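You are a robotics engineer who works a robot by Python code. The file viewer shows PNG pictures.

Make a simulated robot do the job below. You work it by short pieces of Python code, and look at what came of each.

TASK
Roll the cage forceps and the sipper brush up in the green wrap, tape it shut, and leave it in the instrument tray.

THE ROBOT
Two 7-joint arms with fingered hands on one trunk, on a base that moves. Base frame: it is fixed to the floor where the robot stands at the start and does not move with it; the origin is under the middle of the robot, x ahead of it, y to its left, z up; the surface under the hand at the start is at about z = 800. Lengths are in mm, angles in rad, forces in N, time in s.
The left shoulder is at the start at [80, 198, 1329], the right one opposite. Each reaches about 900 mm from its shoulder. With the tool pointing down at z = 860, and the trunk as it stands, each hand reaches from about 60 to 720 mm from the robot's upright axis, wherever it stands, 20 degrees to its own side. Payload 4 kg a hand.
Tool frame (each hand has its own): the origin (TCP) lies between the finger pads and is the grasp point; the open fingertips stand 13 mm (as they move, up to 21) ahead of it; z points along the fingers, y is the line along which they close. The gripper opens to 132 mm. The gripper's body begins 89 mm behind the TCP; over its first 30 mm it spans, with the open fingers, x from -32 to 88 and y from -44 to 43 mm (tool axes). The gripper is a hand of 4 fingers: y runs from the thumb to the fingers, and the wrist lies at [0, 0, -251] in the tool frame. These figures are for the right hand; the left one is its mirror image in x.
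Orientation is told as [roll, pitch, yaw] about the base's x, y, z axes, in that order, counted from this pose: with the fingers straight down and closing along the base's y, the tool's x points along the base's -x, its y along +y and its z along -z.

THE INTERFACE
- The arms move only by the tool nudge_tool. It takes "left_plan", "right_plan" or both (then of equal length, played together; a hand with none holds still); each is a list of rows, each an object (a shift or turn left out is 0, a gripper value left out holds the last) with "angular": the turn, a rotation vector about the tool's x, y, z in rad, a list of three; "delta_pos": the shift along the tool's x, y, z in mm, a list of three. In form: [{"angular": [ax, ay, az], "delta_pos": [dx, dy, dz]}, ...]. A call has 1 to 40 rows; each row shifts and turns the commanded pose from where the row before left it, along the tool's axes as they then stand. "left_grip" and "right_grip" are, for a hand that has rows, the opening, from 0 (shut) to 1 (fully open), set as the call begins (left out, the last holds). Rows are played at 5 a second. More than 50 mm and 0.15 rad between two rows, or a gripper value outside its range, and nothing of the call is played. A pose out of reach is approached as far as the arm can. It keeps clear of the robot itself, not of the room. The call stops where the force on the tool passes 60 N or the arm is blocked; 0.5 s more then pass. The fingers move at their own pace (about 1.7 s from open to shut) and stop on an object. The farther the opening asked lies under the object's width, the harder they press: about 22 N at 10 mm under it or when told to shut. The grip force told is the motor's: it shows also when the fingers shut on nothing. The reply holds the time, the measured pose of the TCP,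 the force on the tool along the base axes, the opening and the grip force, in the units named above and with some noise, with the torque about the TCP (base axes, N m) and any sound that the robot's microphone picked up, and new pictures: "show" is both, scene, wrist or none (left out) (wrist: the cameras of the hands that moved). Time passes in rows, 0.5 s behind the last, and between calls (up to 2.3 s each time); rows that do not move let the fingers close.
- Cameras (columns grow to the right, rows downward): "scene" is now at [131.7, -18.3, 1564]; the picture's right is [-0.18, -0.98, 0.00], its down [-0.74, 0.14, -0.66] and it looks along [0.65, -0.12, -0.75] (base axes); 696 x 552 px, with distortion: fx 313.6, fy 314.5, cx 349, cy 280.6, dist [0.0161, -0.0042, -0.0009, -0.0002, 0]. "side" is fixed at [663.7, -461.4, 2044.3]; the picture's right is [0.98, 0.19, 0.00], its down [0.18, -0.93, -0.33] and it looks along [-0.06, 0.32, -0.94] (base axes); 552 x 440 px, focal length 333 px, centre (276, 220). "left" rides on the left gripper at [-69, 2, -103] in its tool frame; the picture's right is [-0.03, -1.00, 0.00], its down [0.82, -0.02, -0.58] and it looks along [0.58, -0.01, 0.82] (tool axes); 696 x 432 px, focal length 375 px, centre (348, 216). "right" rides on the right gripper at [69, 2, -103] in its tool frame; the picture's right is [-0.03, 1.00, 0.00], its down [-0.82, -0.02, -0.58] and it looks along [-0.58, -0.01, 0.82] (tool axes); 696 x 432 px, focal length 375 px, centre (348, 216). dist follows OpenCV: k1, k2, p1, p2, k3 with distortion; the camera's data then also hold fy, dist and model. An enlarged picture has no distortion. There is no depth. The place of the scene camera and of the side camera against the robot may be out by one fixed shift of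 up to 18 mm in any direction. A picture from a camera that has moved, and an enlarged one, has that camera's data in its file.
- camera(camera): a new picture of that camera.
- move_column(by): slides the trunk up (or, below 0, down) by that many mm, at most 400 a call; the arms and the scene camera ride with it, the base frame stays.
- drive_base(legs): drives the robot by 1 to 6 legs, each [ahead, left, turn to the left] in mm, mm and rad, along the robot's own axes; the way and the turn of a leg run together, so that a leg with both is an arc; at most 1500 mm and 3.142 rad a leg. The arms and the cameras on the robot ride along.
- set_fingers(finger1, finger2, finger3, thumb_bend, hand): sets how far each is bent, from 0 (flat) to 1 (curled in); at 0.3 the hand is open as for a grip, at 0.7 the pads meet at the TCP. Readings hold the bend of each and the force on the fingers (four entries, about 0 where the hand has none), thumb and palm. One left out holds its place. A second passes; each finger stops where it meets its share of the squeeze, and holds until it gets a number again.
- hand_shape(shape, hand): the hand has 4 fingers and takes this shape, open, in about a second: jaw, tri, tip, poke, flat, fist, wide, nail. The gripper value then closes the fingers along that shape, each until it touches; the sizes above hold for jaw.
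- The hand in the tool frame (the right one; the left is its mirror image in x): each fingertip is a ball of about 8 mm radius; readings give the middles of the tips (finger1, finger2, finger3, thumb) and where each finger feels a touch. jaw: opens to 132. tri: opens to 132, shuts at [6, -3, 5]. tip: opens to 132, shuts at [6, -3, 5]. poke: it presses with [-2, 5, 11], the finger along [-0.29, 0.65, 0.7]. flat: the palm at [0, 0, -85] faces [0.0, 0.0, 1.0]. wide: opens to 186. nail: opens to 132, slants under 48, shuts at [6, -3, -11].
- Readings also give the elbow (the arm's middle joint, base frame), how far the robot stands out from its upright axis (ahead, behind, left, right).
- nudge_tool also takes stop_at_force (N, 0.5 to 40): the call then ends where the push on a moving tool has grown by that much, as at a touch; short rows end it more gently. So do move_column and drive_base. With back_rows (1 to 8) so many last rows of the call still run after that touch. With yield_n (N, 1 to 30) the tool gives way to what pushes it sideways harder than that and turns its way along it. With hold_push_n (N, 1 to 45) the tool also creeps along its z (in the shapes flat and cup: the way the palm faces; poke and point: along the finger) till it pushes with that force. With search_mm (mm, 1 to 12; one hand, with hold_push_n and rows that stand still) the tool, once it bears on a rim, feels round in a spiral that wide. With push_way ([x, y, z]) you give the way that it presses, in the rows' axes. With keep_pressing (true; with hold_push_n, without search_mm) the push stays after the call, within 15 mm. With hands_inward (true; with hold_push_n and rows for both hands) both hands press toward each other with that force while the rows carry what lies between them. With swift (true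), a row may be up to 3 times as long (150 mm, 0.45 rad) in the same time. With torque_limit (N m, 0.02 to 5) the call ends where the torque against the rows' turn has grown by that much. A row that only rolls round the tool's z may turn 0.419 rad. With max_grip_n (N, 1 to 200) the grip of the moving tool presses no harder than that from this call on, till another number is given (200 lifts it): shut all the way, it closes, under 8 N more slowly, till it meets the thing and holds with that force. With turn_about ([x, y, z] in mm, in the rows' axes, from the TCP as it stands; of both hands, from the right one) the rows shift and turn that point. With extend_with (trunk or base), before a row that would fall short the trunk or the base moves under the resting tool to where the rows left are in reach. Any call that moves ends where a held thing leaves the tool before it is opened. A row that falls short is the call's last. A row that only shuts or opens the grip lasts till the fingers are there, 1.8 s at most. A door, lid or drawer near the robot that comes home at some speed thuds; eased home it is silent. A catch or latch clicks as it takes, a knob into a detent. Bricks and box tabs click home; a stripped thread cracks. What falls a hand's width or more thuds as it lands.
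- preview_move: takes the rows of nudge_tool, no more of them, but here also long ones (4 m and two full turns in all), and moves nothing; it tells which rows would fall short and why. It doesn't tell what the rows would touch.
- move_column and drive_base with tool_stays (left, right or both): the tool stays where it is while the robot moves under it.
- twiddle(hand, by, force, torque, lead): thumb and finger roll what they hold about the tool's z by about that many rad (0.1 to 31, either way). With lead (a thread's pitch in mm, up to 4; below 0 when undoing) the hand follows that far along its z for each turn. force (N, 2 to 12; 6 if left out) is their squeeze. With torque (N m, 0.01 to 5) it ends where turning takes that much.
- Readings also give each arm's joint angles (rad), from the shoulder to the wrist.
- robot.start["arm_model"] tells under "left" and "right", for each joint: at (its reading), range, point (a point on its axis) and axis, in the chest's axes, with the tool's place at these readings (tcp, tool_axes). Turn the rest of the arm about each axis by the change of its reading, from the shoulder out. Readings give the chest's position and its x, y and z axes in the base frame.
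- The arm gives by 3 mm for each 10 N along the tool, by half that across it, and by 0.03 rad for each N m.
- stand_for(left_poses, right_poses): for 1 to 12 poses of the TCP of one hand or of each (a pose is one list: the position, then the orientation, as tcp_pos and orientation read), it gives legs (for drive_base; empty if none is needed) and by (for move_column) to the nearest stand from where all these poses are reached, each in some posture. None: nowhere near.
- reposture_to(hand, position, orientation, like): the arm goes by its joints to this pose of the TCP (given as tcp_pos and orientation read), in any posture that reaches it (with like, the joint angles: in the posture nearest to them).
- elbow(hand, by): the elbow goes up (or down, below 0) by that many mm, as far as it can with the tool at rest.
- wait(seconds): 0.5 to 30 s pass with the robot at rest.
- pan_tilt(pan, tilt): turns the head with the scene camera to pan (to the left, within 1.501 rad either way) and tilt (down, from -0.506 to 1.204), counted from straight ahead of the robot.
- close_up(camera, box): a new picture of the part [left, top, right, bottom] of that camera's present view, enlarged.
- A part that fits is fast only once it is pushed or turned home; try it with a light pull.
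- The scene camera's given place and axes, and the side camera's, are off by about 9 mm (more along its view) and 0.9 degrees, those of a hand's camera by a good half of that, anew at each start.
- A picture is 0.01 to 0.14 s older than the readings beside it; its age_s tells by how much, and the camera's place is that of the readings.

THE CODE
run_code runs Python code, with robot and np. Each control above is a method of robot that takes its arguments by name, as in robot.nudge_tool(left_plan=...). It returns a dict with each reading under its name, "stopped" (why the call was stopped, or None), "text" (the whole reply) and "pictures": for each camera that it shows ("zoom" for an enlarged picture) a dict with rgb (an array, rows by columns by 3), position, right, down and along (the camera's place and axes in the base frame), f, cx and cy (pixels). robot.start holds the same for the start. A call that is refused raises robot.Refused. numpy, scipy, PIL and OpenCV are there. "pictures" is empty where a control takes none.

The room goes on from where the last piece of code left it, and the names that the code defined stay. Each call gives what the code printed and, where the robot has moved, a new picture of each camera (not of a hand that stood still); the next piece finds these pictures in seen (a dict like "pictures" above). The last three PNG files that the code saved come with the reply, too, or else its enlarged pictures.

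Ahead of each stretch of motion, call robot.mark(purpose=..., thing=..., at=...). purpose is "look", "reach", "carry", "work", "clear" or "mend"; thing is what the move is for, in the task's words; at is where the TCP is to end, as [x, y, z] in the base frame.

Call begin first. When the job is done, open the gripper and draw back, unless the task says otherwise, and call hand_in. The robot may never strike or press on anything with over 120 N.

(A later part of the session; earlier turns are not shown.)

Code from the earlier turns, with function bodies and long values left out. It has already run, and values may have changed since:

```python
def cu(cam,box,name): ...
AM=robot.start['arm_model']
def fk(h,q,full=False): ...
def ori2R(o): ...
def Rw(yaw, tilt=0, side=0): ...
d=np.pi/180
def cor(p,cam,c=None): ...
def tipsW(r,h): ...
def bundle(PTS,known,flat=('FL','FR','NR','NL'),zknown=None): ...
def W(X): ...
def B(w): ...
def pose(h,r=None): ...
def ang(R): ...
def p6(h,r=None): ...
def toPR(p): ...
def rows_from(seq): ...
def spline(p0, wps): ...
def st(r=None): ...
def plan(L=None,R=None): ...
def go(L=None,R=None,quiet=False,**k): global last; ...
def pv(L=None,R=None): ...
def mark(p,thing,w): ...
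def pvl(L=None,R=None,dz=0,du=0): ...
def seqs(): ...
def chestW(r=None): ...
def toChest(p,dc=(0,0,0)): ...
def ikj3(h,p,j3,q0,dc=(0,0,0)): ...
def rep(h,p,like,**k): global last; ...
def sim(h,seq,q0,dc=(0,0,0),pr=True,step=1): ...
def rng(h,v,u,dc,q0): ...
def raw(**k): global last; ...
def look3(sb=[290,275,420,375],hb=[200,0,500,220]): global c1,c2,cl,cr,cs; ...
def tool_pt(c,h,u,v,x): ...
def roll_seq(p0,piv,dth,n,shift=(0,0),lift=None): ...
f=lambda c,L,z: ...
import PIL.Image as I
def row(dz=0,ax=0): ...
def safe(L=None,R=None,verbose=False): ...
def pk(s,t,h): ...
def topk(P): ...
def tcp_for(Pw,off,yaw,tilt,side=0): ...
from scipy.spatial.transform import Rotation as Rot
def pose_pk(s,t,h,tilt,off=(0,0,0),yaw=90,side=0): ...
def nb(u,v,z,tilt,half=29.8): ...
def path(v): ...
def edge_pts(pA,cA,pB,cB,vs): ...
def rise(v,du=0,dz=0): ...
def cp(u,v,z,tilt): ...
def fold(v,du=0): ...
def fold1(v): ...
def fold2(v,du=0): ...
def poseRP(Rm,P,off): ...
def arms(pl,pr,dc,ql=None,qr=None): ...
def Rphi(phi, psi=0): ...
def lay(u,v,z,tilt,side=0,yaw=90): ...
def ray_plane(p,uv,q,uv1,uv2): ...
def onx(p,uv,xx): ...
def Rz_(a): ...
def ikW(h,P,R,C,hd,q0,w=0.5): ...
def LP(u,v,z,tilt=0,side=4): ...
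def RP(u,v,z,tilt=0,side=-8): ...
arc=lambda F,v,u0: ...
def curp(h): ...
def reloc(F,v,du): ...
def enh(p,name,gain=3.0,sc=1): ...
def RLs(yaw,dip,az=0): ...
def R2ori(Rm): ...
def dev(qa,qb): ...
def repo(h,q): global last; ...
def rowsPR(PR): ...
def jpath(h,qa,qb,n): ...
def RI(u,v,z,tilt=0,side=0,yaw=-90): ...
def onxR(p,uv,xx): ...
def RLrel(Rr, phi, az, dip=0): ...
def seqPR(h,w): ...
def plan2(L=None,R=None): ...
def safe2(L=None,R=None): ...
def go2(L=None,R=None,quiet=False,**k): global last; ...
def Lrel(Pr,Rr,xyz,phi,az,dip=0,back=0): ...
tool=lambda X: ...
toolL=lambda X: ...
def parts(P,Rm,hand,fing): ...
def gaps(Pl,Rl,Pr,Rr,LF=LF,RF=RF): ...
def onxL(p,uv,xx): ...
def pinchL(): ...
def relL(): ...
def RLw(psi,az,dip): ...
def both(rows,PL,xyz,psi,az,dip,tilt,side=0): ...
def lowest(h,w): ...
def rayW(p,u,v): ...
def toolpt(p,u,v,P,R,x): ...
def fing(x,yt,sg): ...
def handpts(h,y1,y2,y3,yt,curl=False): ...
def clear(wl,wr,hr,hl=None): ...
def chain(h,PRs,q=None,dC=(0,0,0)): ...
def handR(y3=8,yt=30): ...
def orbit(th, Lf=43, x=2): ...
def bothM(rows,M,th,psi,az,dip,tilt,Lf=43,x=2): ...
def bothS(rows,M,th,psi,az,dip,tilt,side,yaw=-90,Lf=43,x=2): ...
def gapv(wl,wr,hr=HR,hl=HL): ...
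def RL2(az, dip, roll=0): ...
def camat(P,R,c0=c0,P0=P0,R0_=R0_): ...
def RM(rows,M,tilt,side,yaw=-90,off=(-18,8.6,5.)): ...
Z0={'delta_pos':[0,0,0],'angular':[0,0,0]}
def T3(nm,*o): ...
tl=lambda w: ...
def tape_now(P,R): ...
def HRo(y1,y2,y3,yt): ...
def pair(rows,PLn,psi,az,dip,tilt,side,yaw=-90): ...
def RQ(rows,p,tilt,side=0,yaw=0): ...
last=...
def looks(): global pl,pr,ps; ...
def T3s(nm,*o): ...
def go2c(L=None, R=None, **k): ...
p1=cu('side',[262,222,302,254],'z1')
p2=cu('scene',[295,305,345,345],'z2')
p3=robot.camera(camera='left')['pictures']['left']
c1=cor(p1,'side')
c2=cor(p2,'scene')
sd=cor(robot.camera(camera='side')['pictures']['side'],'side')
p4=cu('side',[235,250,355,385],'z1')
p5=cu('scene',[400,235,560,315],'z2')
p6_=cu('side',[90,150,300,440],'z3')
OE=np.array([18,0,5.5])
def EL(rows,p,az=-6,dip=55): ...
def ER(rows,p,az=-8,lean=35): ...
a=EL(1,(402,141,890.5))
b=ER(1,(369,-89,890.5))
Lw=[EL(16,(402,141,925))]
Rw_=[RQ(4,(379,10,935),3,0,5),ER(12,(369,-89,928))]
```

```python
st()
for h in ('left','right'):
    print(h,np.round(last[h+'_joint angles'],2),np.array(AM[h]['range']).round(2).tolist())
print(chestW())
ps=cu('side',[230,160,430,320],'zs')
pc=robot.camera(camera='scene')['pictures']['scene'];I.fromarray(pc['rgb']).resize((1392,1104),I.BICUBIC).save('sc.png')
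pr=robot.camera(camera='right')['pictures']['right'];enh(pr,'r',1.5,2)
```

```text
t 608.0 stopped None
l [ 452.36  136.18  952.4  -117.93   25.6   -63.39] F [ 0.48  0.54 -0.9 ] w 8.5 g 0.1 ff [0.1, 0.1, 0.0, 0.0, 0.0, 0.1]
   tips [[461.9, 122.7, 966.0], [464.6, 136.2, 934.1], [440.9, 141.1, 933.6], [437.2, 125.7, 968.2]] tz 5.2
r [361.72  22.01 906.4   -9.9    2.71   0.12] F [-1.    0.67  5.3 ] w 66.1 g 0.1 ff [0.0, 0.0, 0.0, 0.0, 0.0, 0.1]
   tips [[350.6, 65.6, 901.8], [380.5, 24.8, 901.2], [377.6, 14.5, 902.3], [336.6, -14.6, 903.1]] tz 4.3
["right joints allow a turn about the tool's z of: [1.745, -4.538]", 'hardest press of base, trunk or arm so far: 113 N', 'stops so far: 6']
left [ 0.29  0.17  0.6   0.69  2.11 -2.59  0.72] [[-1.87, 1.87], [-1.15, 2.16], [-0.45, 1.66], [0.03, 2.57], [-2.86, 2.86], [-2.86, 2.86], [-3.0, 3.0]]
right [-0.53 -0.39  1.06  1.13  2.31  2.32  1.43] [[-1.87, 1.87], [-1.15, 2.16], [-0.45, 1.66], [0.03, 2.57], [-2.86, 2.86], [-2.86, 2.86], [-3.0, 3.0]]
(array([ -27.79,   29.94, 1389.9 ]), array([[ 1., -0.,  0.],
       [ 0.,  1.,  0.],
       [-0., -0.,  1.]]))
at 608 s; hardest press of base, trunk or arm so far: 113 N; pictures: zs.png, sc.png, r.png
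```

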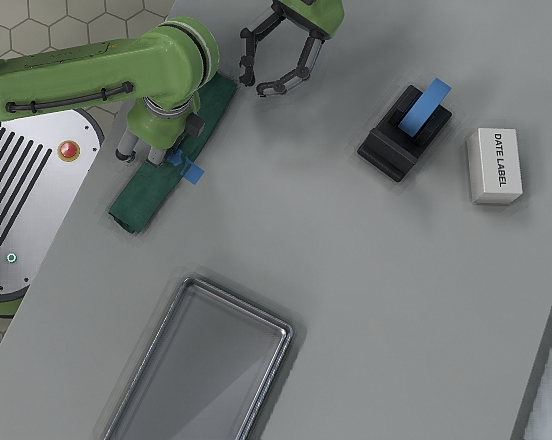

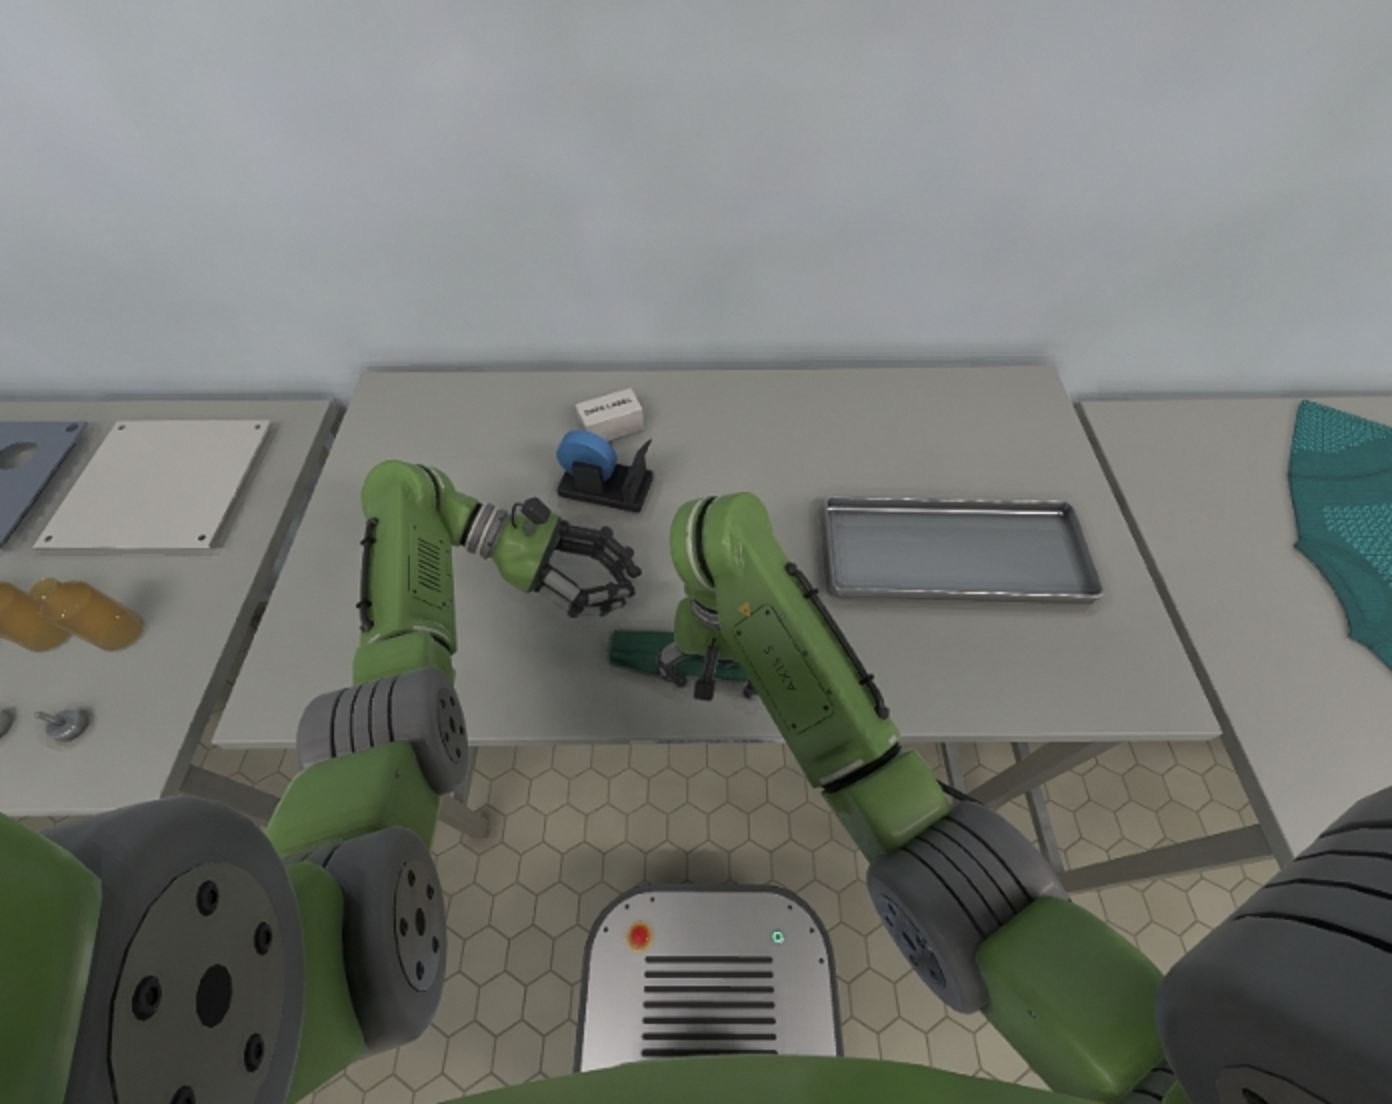

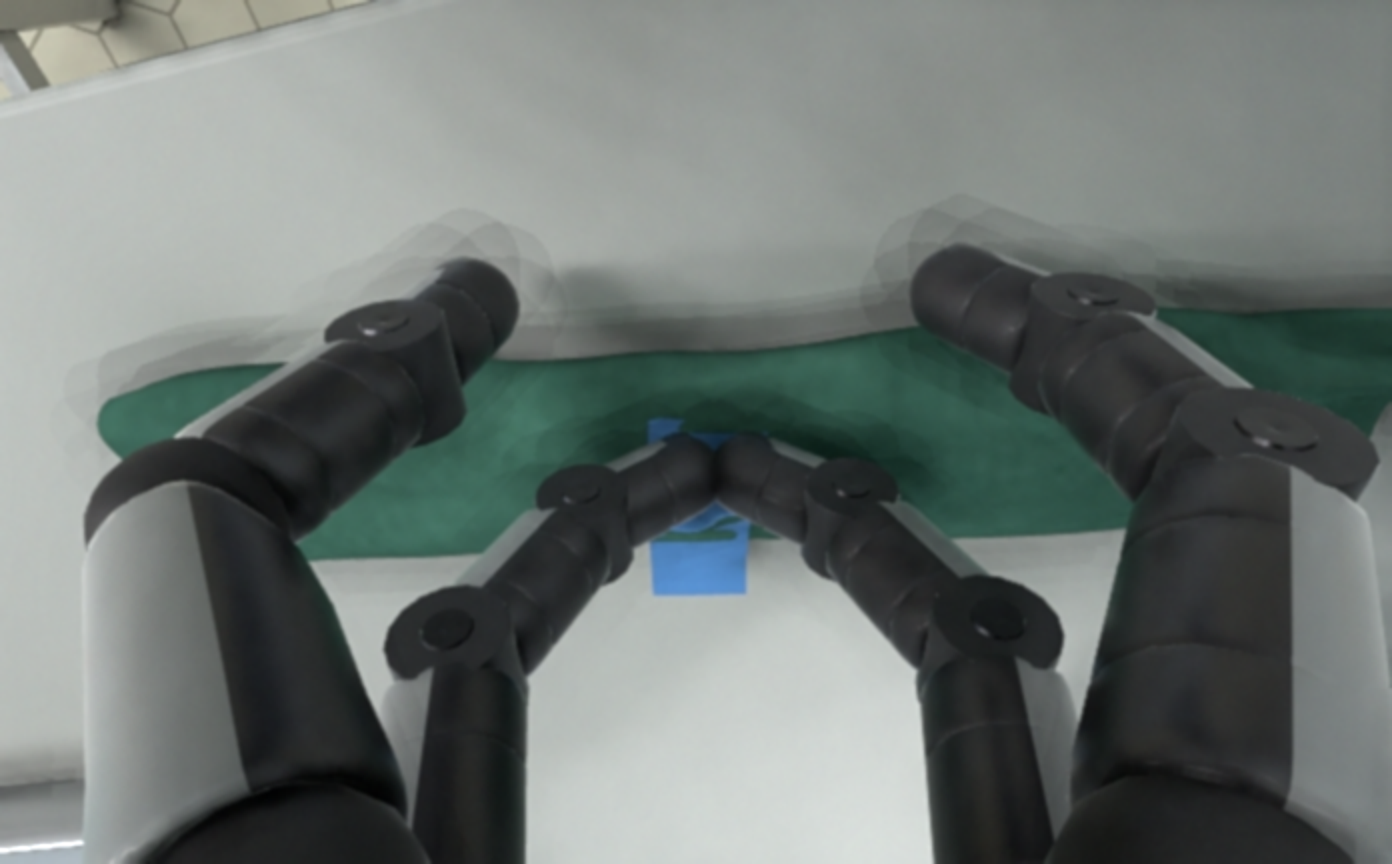

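```python
def ER2(rows,p,az=-8,lean=35,yaw=90,tilt=0,off=None):
    R=Rot.from_euler('z',az*d).as_matrix()@Rw(yaw*d,tilt*d,lean*d)
    if off is None: off=OE if yaw>0 else np.array([-18,0,5.5])
    return (rows,np.array(p,float)-R@np.array(off),R)
print(ER2(1,(0,0,0),0,35)[2].round(2))
for yaw in (90,-90):
  for tilt in (0,-10,10):
    for lean in (35,25,15,0,-20):
        a=ER2(1,(369,-89,928),-8,lean,yaw,tilt);b=ER2(1,(369,-89,890),-8,lean,yaw,tilt)
        q,e=chain('right',[a[1:],b[1:]])
        c=ER2(1,(420,-150,945),-4,lean,yaw,tilt);dd=ER2(1,(521,-416+260,892),-2,lean,yaw,tilt)
        q2,e2=chain('right',[a[1:],b[1:],c[1:],dd[1:]])
        print(yaw,tilt,lean,'pick',q.round(2),round(e,1),'place',q2.round(2),round(e2,1))
```

```text
[[-0.   -1.    0.  ]
 [-0.82  0.    0.57]
 [-0.57  0.   -0.82]]
90 0 35 pick [ 0.17  0.04 -0.21  2.09  2.81  2.45 -0.77] 15.1 place [ 0.25  0.55 -0.21  1.43  2.81  2.41 -0.98] 17.8
90 0 25 pick [ 0.04 -0.47  0.75  1.55  2.81  2.19 -0.58] 0.0 place [ 0.17  0.18  0.56  0.98  2.81  2.19 -0.83] 0.0
90 0 15 pick [-0.09 -0.69  1.22  1.19  2.72  2.03 -0.41] 0.0 place [ 0.08  0.03  0.97  0.63  2.74  2.01 -0.7 ] 0.0
90 0 0 pick [-0.29 -0.66  1.33  1.01  2.44  2.08 -0.27] 0.0 place [-0.06  0.02  1.04  0.55  2.5   1.97 -0.55] 0.0
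90 0 -20 pick [-0.5  -0.49  1.41  0.62  2.1   2.18 -0.15] 0.0 place [-0.24  0.12  1.02  0.35  2.18  1.94 -0.35] 0.0
90 -10 35 pick [ 0.15 -0.02 -0.21  2.22  2.81  2.36 -0.77] 40.2 place [ 0.25  0.45 -0.21  1.63  2.81  2.37 -1.01] 40.1
90 -10 25 pick [ 0.02 -0.08 -0.21  2.24  2.81  2.13 -0.54] 5.5 place [ 0.18  0.4  -0.21  1.68  2.81  2.19 -0.84] 8.5
90 -10 15 pick [-0.13 -0.81  1.13  1.4   2.79  1.8  -0.31] 0.0 place [ 0.09 -0.15  0.96  0.9   2.81  1.88 -0.66] 0.0
90 -10 0 pick [-0.35 -0.78  1.26  1.23  2.46  1.88 -0.11] 0.0 place [-0.07 -0.19  1.1   0.76  2.56  1.81 -0.46] 0.0
90 -10 -20 pick [-0.57 -0.62  1.38  0.82  2.07  2.06  0.02] 0.0 place [-0.26 -0.09  1.11  0.53  2.19  1.81 -0.22] 0.0
90 10 35 pick [ 0.17 -0.18  0.39  1.6   2.81  2.5  -0.76] 0.0 place [ 0.24  0.67 -0.19  1.16  2.81  2.41 -0.95] 2.1
90 10 25 pick [ 0.06 -0.54  1.18  1.03  2.81  2.22 -0.6 ] 0.0 place [ 0.16  0.3   0.76  0.46  2.81  2.16 -0.81] 0.0
90 10 15 pick [-0.06 -0.55  1.27  0.95  2.65  2.22 -0.52] 0.0 place [ 0.08  0.28  0.83  0.43  2.67  2.13 -0.74] 0.0
90 10 0 pick [-0.24 -0.5   1.37  0.76  2.41  2.24 -0.41] 0.0 place [-0.05  0.28  0.89  0.35  2.45  2.09 -0.62] 0.0
90 10 -20 pick [-0.44 -0.31  1.39  0.4   2.11  2.29 -0.3 ] 0.0 place [-0.22  0.39  0.81  0.2   2.16  2.04 -0.45] 0.0
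-90 0 35 pick [ 0.17  0.04 -0.21  2.09  2.81  2.45  2.37] 15.1 place [ 0.25  0.55 -0.21  1.43  2.81  2.41  2.16] 17.8
-90 0 25 pick [ 0.04 -0.47  0.74  1.55  2.81  2.19  2.56] 0.0 place [0.17 0.18 0.56 0.98 2.81 2.19 2.31] 0.0
-90 0 15 pick [-0.09 -0.47  0.79  1.53  2.61  2.23  2.64] 0.0 place [0.08 0.13 0.65 0.96 2.65 2.17 2.38] 0.0
-90 0 0 pick [-0.29 -0.41  0.82  1.44  2.27  2.35  2.69] 0.0 place [-0.06  0.14  0.65  0.96  2.38  2.17  2.48] 0.0
-90 0 -20 pick [-0.5  -0.28  0.85  1.18  1.83  2.53  2.69] 0.0 place [-0.24  0.22  0.59  0.85  2.04  2.17  2.61] 0.0
-90 -10 35 pick [ 0.15 -0.02 -0.21  2.22  2.81  2.36  2.37] 40.2 place [ 0.25  0.45 -0.21  1.63  2.81  2.37  2.13] 40.1
-90 -10 25 pick [ 0.02 -0.08 -0.21  2.24  2.81  2.13  2.6 ] 5.5 place [ 0.18  0.4  -0.21  1.68  2.81  2.19  2.3 ] 8.5
-90 -10 15 pick [-0.13 -0.59  0.75  1.69  2.71  1.96  2.78] 0.0 place [ 0.09 -0.04  0.68  1.14  2.76  1.99  2.45] 0.0
-90 -10 0 pick [-0.35 -0.51  0.77  1.61  2.34  2.11  2.89] 0.0 place [-0.07 -0.03  0.68  1.15  2.47  1.99  2.59] 0.0
-90 -10 -20 pick [-0.57 -0.37  0.8   1.34  1.87  2.36  2.91] 0.0 place [-0.26  0.06  0.63  1.03  2.08  2.02  2.75] 0.0
-90 10 35 pick [ 0.17 -0.18  0.39  1.6   2.81  2.5   2.38] 0.0 place [ 0.24  0.67 -0.19  1.16  2.81  2.41  2.19] 2.1
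-90 10 25 pick [ 0.06 -0.36  0.79  1.36  2.7   2.42  2.47] 0.0 place [0.16 0.36 0.52 0.73 2.74 2.28 2.29] 0.0
-90 10 15 pick [-0.06 -0.34  0.81  1.34  2.49  2.48  2.49] 0.0 place [0.08 0.34 0.54 0.76 2.57 2.3  2.33] 0.0
-90 10 0 pick [-0.24 -0.29  0.86  1.24  2.16  2.58  2.49] 0.0 place [-0.05  0.35  0.55  0.75  2.32  2.3   2.39] 0.0
-90 10 -20 pick [-0.44 -0.19  0.91  0.95  1.79  2.69  2.49] 0.0 place [-0.22  0.43  0.49  0.64  2.02  2.27  2.51] 0.0
at 608 s; hardest press of base, trunk or arm so far: 113 N; pictures: none, as the robot has not moved
```

```python
OI=np.array([-18,0,5.5])
def EI(rows,p,az=-8,lean=-8,tilt=0): return ER2(rows,p,az,lean,90,tilt,off=OI)
a=EI(1,(369,-90,890.5));print(a[1].round(1),(a[1]+a[2]@OE).round(1),(a[1]+a[2]@np.array([69,2,-103])).round(1))
Lw=[EL(18,(402,141,925))]; Rw_=[RQ(4,(379,17,928),3,0,-10),EI(14,(369,-90,928))]
print(safe2(Lw,Rw_)); print(lowest('left',Lw))
hl=handpts('left',41,41,41,41);hr=handpts('right',41,41,41,41)
for (P,Rr),(P2,R2) in list(zip(seqPR('left',Lw),seqPR('right',Rw_)))[::3]:
    print(clear((0,P,Rr),(0,P2,R2),hr,hl))
```

```text
[ 366.6 -106.9  898.5] [ 364.  -125.3  895.5] [ 357.1 -160.1 1010.1]
left err 0.0 J3y 191 [ 0.12 -0.3   0.82  1.3   1.59 -2.47  0.93]
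right err 0.0 J3y 228 [-0.28 -0.77  1.57  0.91  2.23  2.2  -0.37]
True
[1026. 1028. 1031. 1035. 1038. 1043. 1047. 1052. 1057. 1061. 1066. 1070. 1074. 1077. 1080. 1083. 1085. 1087. 1088.]
gap 47.5 L:th2 R:f20  lowL 926 f22
gap 44.8 L:th2 R:f21  lowL 924 f22
gap 42.3 L:th2 R:f21  lowL 922 f22
gap 53.7 L:th2 R:f21  lowL 920 f22
gap 81.1 L:th2 R:f21  lowL 919 f22
gap 123.4 L:th2 R:f21  lowL 918 f22
gap 167.9 L:cam R:palm  lowL 917 f22
at 608 s; hardest press of base, trunk or arm so far: 113 N; pictures: scene, side
```

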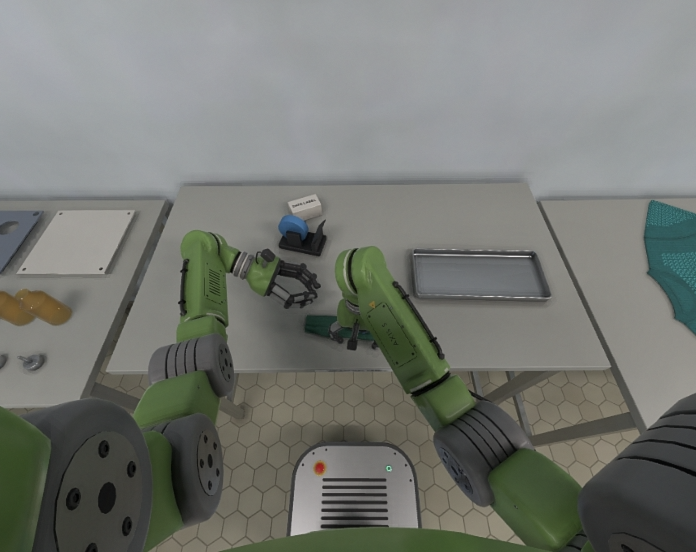

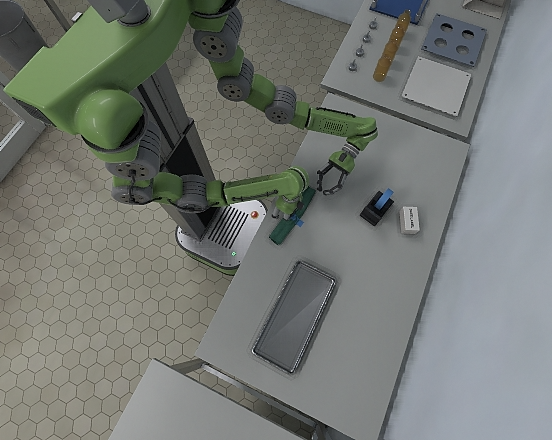

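```python
mark('reach','the taped roll, by its two ends',EI(1,(369,-90,928))[1])
go2(None,[RQ(3,(379,18,922),3,0,-10)])
if pose('right')[0][2]>912:
    Lw=[EL(15,(402,141,925))]; Rw_=[RQ(3,(379,8,932),2,0,8),EI(12,(369,-90,928))]
    if safe2(Lw,Rw_): go2c(Lw,Rw_,left_grip=0.5,right_grip=0.5)
print(last['right_joint angles'],last['left_joint angles'])
```

```text
t 609.2 stopped None
l [ 452.46  136.21  951.5  -117.83   25.57  -63.34] F [0.51 0.03 0.3 ] w 8.5 g 0.1 ff [0.1, 0.0, 0.0, 0.1, 0.0, 0.0]
   tips [[462.0, 122.7, 965.1], [464.6, 136.2, 933.2], [440.9, 141.2, 932.7], [437.3, 125.7, 967.3]] tz 5.2
r [362.28  21.02 926.1  -10.01   3.04  -0.1 ] F [-0.77 -0.2  -0.2 ] w 66.1 g 0.0 ff [0.0, 0.0, 0.0, 0.0, 0.1, 0.0]
   tips [[351.2, 64.6, 921.4], [381.1, 23.7, 920.8], [378.1, 13.5, 922.0], [337.0, -15.6, 923.1]] tz 4.3
["right joints allow a turn about the tool's z of: [1.92, -4.538]", 'hardest press of base, trunk or arm so far: 113 N', 'stops so far: 6']
left err 0.0 J3y 191 [ 0.12 -0.31  0.83  1.31  1.6  -2.48  0.94]
right err 0.0 J3y 230 [-0.29 -0.77  1.57  0.92  2.22  2.22 -0.38]
t 613.2 stopped None
l [400.31 129.69 940.   -97.6    4.16 -34.73] F [-0.56  0.16 -0.1 ] w 65.9 g 0.0 ff [0.1, 0.0, 0.0, 0.0, 0.1, 0.1]
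   tips [[439.1, 108.1, 946.1], [441.9, 137.3, 925.6], [361.3, 146.7, 926.0], [357.1, 115.9, 945.4]] tz 5.0
r [ 365.81 -109.75  936.6    81.85    1.2    -7.99] F [0.41 0.   1.2 ] w 65.3 g 0.1 ff [0.0, 0.1, 0.0, 0.1, 0.0, 0.1]
   tips [[322.5, -122.5, 934.1], [327.5, -86.5, 929.1], [409.4, -98.9, 928.8], [403.2, -134.0, 934.8]] tz 5.0
["left joints allow a turn about the tool's z of: [4.189, -2.443]", "right joints allow a turn about the tool's z of: [3.84, -2.618]", 'hardest press of base, trunk or arm so far: 113 N', 'stops so far: 6']
[-0.29, -0.754, 1.513, 0.988, 2.19, 2.267, -0.415] [0.126, -0.316, 0.843, 1.312, 1.606, -2.48, 0.934]
at 613 s; hardest press of base, trunk or arm so far: 113 N; pictures: scene, right, left, side
```

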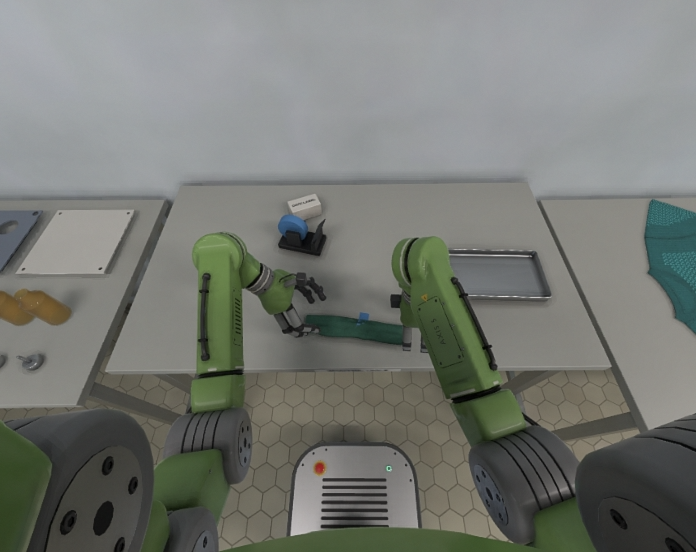

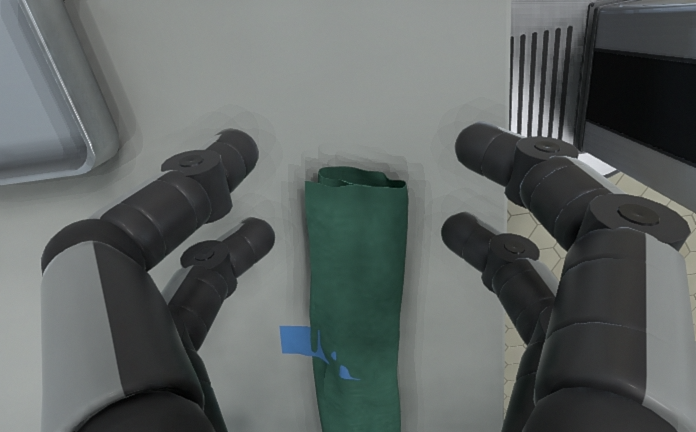

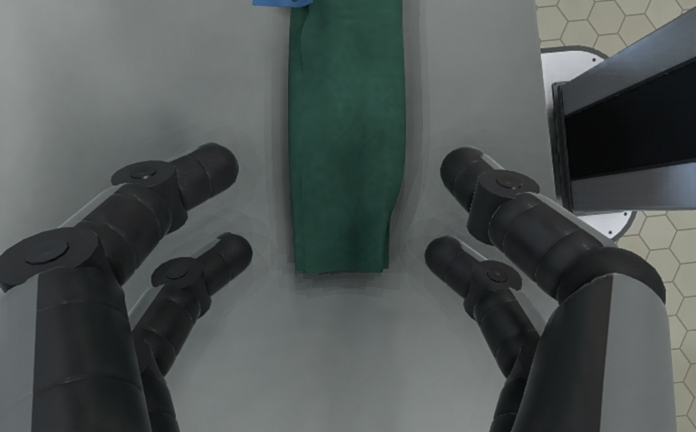

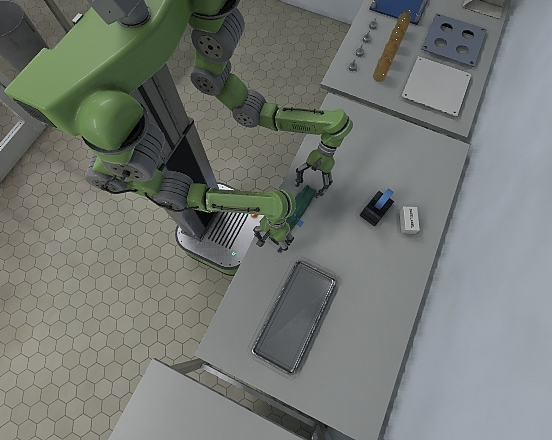

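```python
pr=cu('right',[260,140,460,400],'zr');enh(pr,'zr',2.0,2)
pr2=cu('right',[265,300,405,400],'zr2');enh(pr2,'zr2',2.0,1)
pc=cu('scene',[295,295,415,360],'zc');enh(pc,'zc',2.0,2)
cr=cor(seen['right'],'right');cl=cor(seen['left'],'left')
print('R end top',f(cr,[(305,182),(408,186)],892),'R end bottom',f(cr,[(319,168),(385,173)],883))
print('L end',f(cl,[(294,272),(389,270)],888), f(cl,[(289,200),(402,200)],888))
print('tail',f(cr,[(279,326),(283,353),(310,327),(312,355)],881))
```

```text
R end top [[391.0, -101.0], [344.0, -91.0]] R end bottom [[385.0, -103.0], [353.0, -95.0]]
L end [[425.0, 150.0], [379.0, 153.0]] [[424.0, 115.0], [370.0, 120.0]]
tail [[431.0, -4.0], [435.0, 19.0], [412.0, -0.0], [416.0, 24.0]]
at 613 s; hardest press of base, trunk or arm so far: 113 N; pictures: zr.png, zr2.png, zc.png
```

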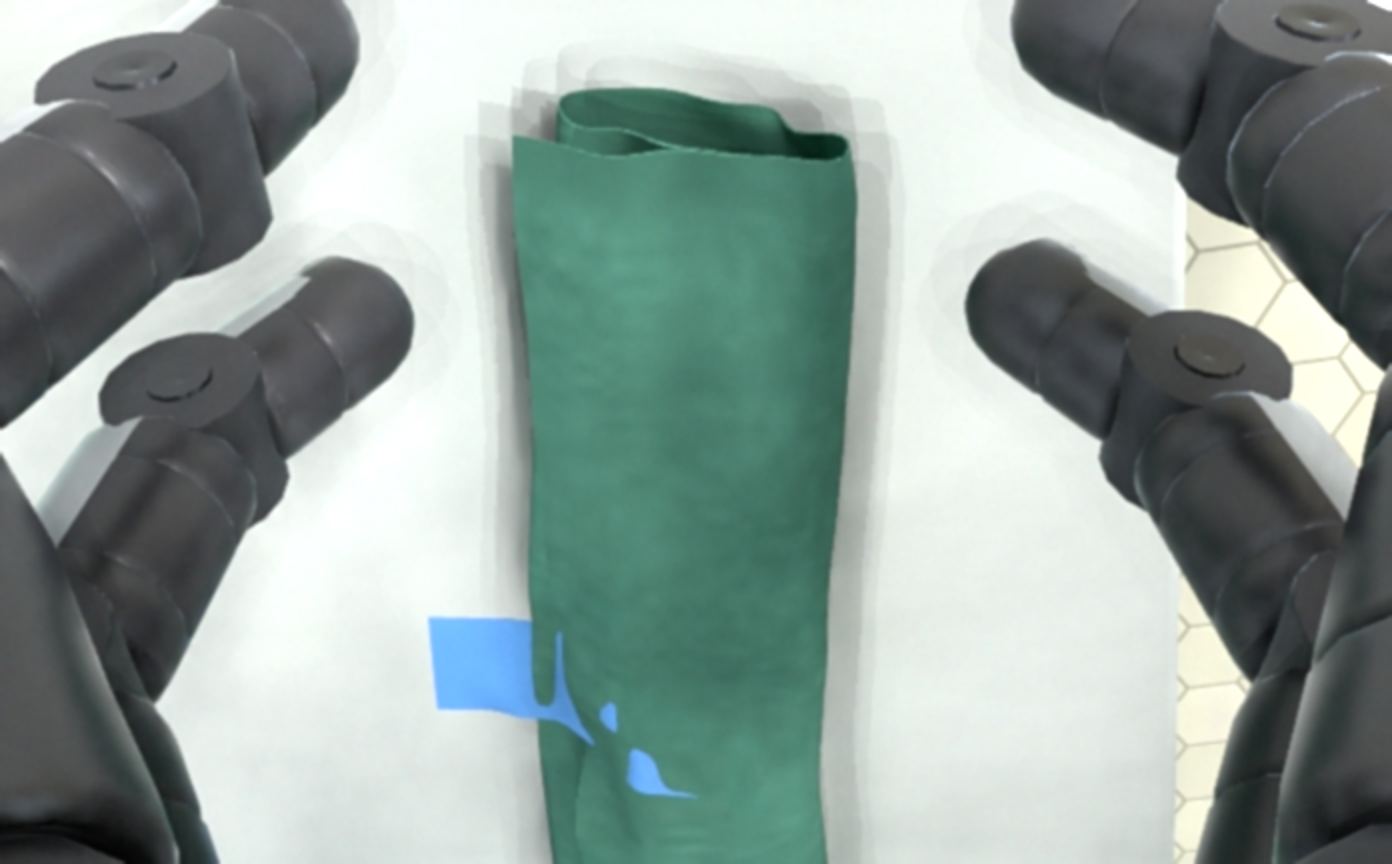

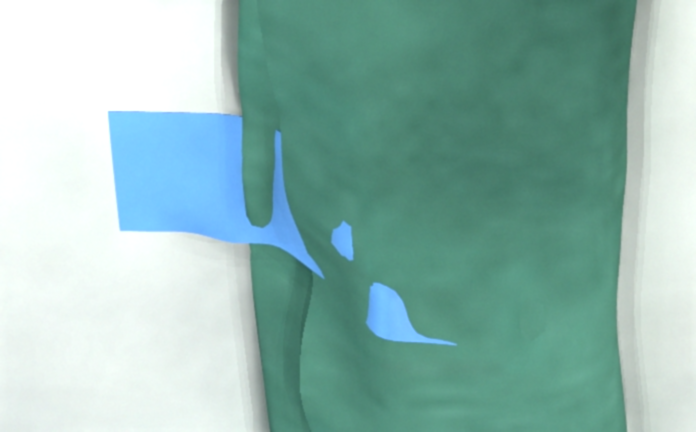

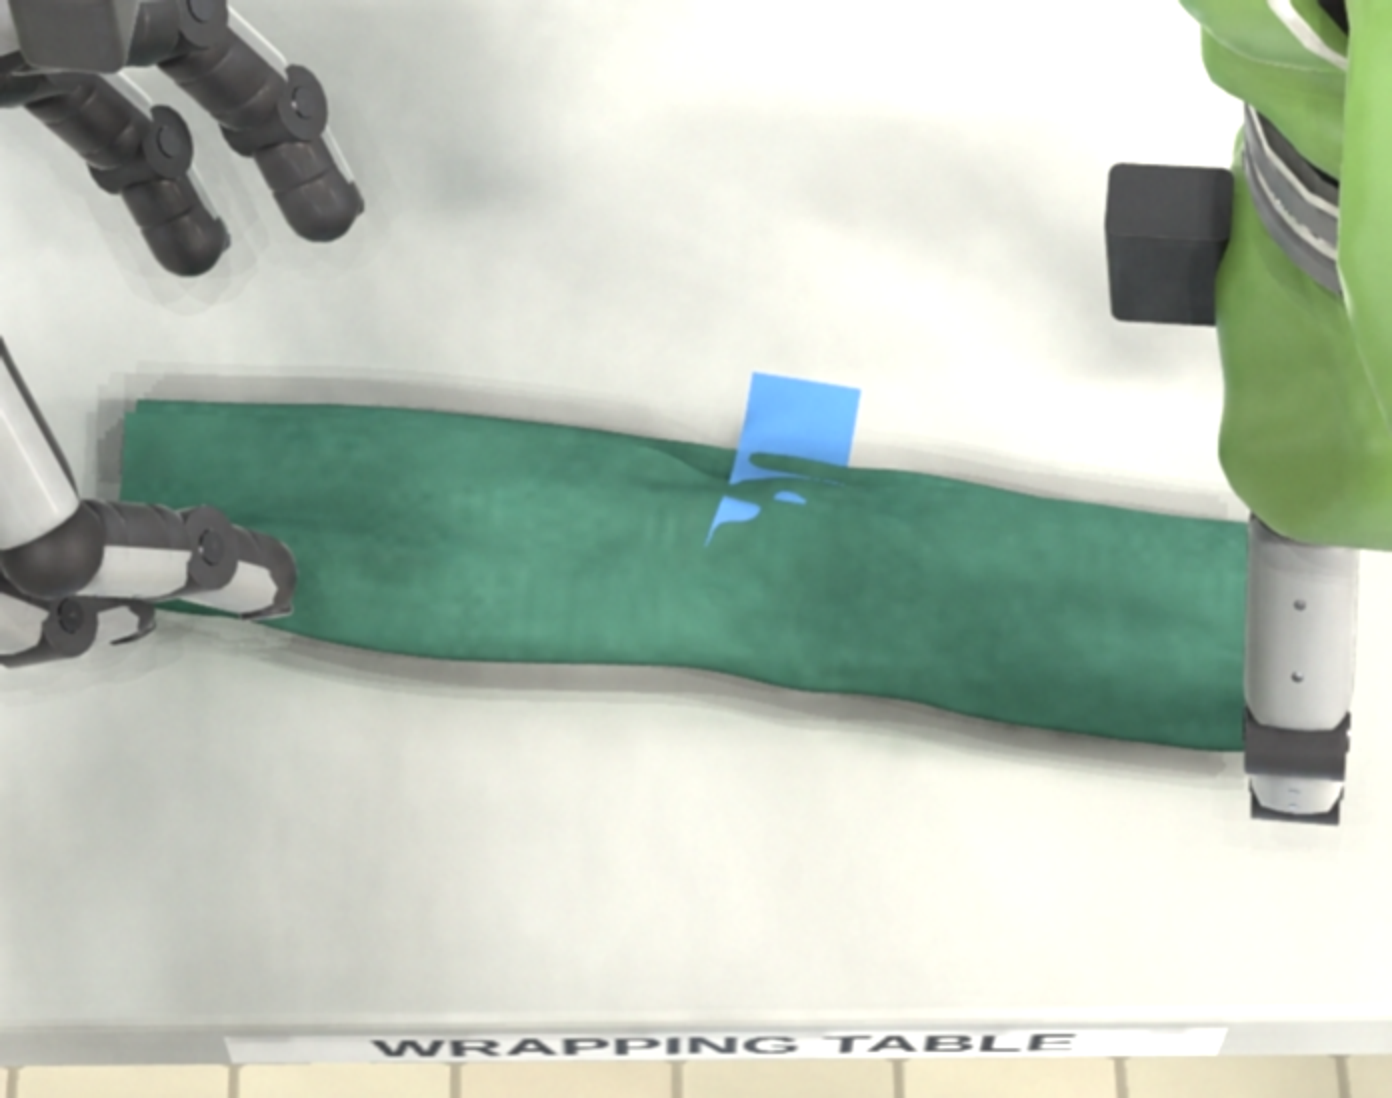

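```python
pL=np.array([401,140,890.3]);pR=np.array([368,-87,890.3])
mark('reach','the taped roll, by its two ends',EI(1,pR)[1])
Lw=[EL(8,pL,az=-4)];Rw_=[EI(8,pR,az=-10)]
if safe2(Lw,Rw_): go2(Lw,Rw_)
```

```text
left err 0.0 J3y 192 [ 0.13 -0.27  0.71  1.32  1.48 -2.33  0.81]
right err 0.0 J3y 228 [-0.3  -0.68  1.38  0.97  2.26  2.16 -0.29]
t 615.2 stopped None
l [400.63 126.88 906.5  -94.38   2.7  -35.03] F [0.79 0.52 0.6 ] w 65.8 g 0.0 ff [0.0, 0.9, 0.0, 0.0, 0.0, 0.0]
   tips [[440.4, 107.1, 912.4], [441.8, 136.3, 891.8], [360.8, 142.0, 892.8], [358.2, 111.1, 912.3]] tz 5.0
r [ 365.18 -103.4   898.     79.9     1.31   -7.68] F [0.19 0.05 0.2 ] w 65.3 g 0.1 ff [0.0, 0.0, 0.0, 0.0, 0.0, 0.0]
   tips [[321.5, -114.7, 895.3], [327.7, -78.9, 890.5], [409.1, -94.0, 890.4], [401.7, -128.9, 896.2]] tz 5.0
["left joints allow a turn about the tool's z of: [4.014, -2.618]", "right joints allow a turn about the tool's z of: [3.665, -2.793]", 'hardest press of base, trunk or arm so far: 113 N', 'stops so far: 6']
at 615 s; hardest press of base, trunk or arm so far: 113 N; pictures: scene, right, left, side
```

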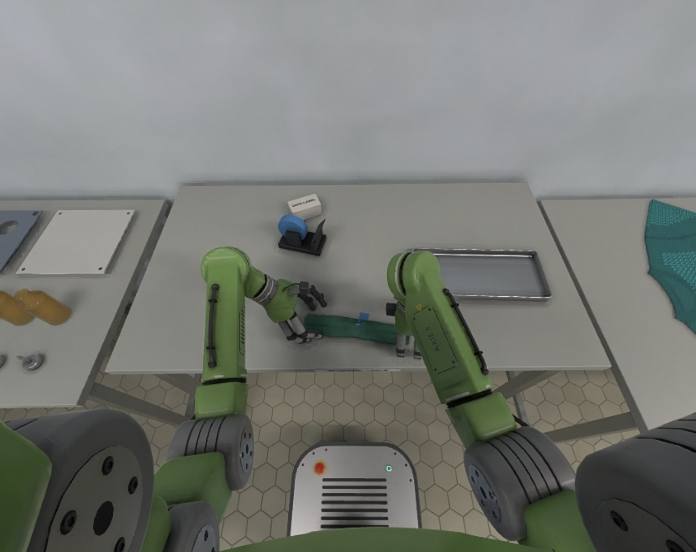

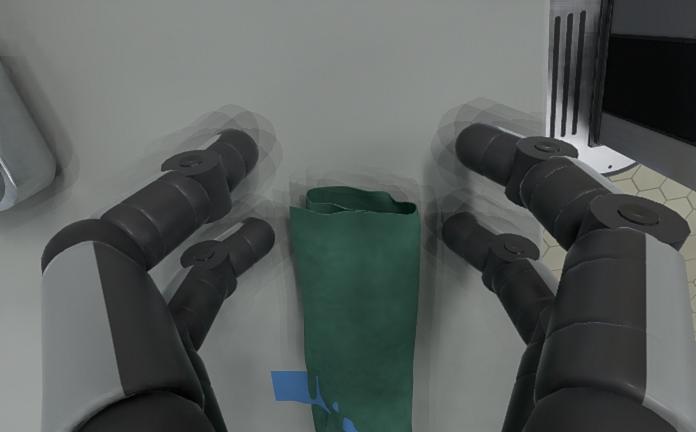

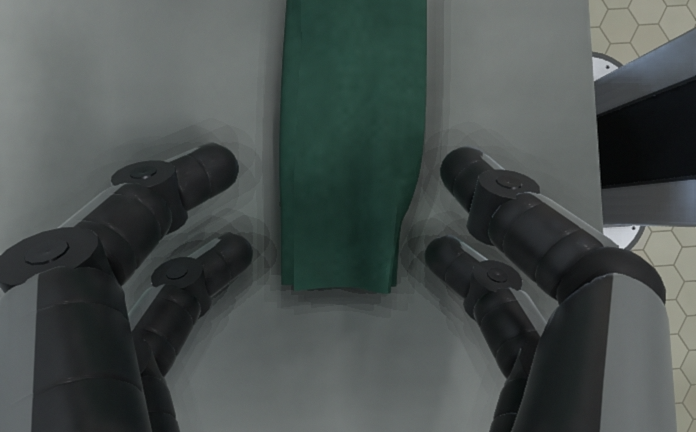

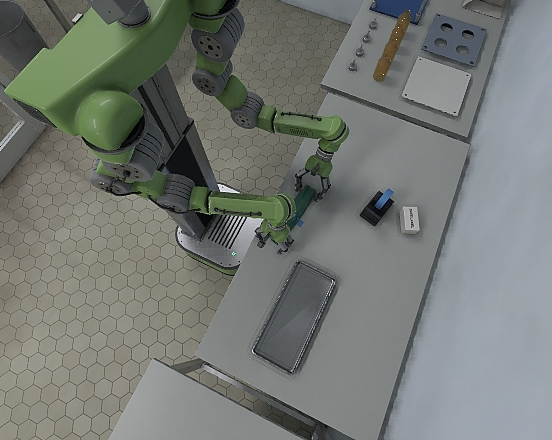

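```python
raw(left_plan=[Z0]*6,right_plan=[Z0]*6,left_grip=0.0,right_grip=0.0,max_grip_n=12)
for h in ('left','right'):
    T=np.array(last[h+'_fingertips']);print(h,'pair1',np.linalg.norm(T[0]-T[3]).round(1),'pair2',np.linalg.norm(T[1]-T[2]).round(1))
pc=cu('scene',[295,295,415,360],'zc');enh(pc,'zc',2.0,2)
pr=cu('right',[240,140,480,430],'zr');enh(pr,'zr',2.0,1)
pl=cu('left',[230,100,470,340],'zl');enh(pl,'zl',2.4,1)
```

```text
t 619.0 stopped None
l [400.14 127.16 906.8  -94.46   2.84 -35.02] F [-0.17 -0.15  2.6 ] w 0.2 g 12.1 ff [0.0, 0.7, 1.9, 0.0, 0.0, 0.0]
   tips [[406.5, 108.4, 912.0], [411.5, 137.5, 891.7], [394.5, 139.0, 891.5], [396.1, 109.5, 913.2]] tz 5.8
r [ 365.27 -102.14  899.2    79.9     1.3    -7.63] F [-0.14 -0.24  2.9 ] w 0.1 g 11.9 ff [0.0, 0.1, 0.1, 0.0, 0.0, 0.1]
   tips [[356.7, -120.1, 895.2], [361.6, -84.2, 890.5], [376.2, -86.8, 890.0], [367.4, -121.1, 895.4]] tz 6.4
["left joints allow a turn about the tool's z of: [4.014, -2.618]", "right joints allow a turn about the tool's z of: [3.665, -2.793]", 'hardest press of base, trunk or arm so far: 113 N', 'stops so far: 6']
left pair1 10.5 pair2 17.0
right pair1 10.7 pair2 14.8
at 621 s; hardest press of base, trunk or arm so far: 113 N; pictures: scene, right, left, side, zc.png, zr.png, zl.png
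```

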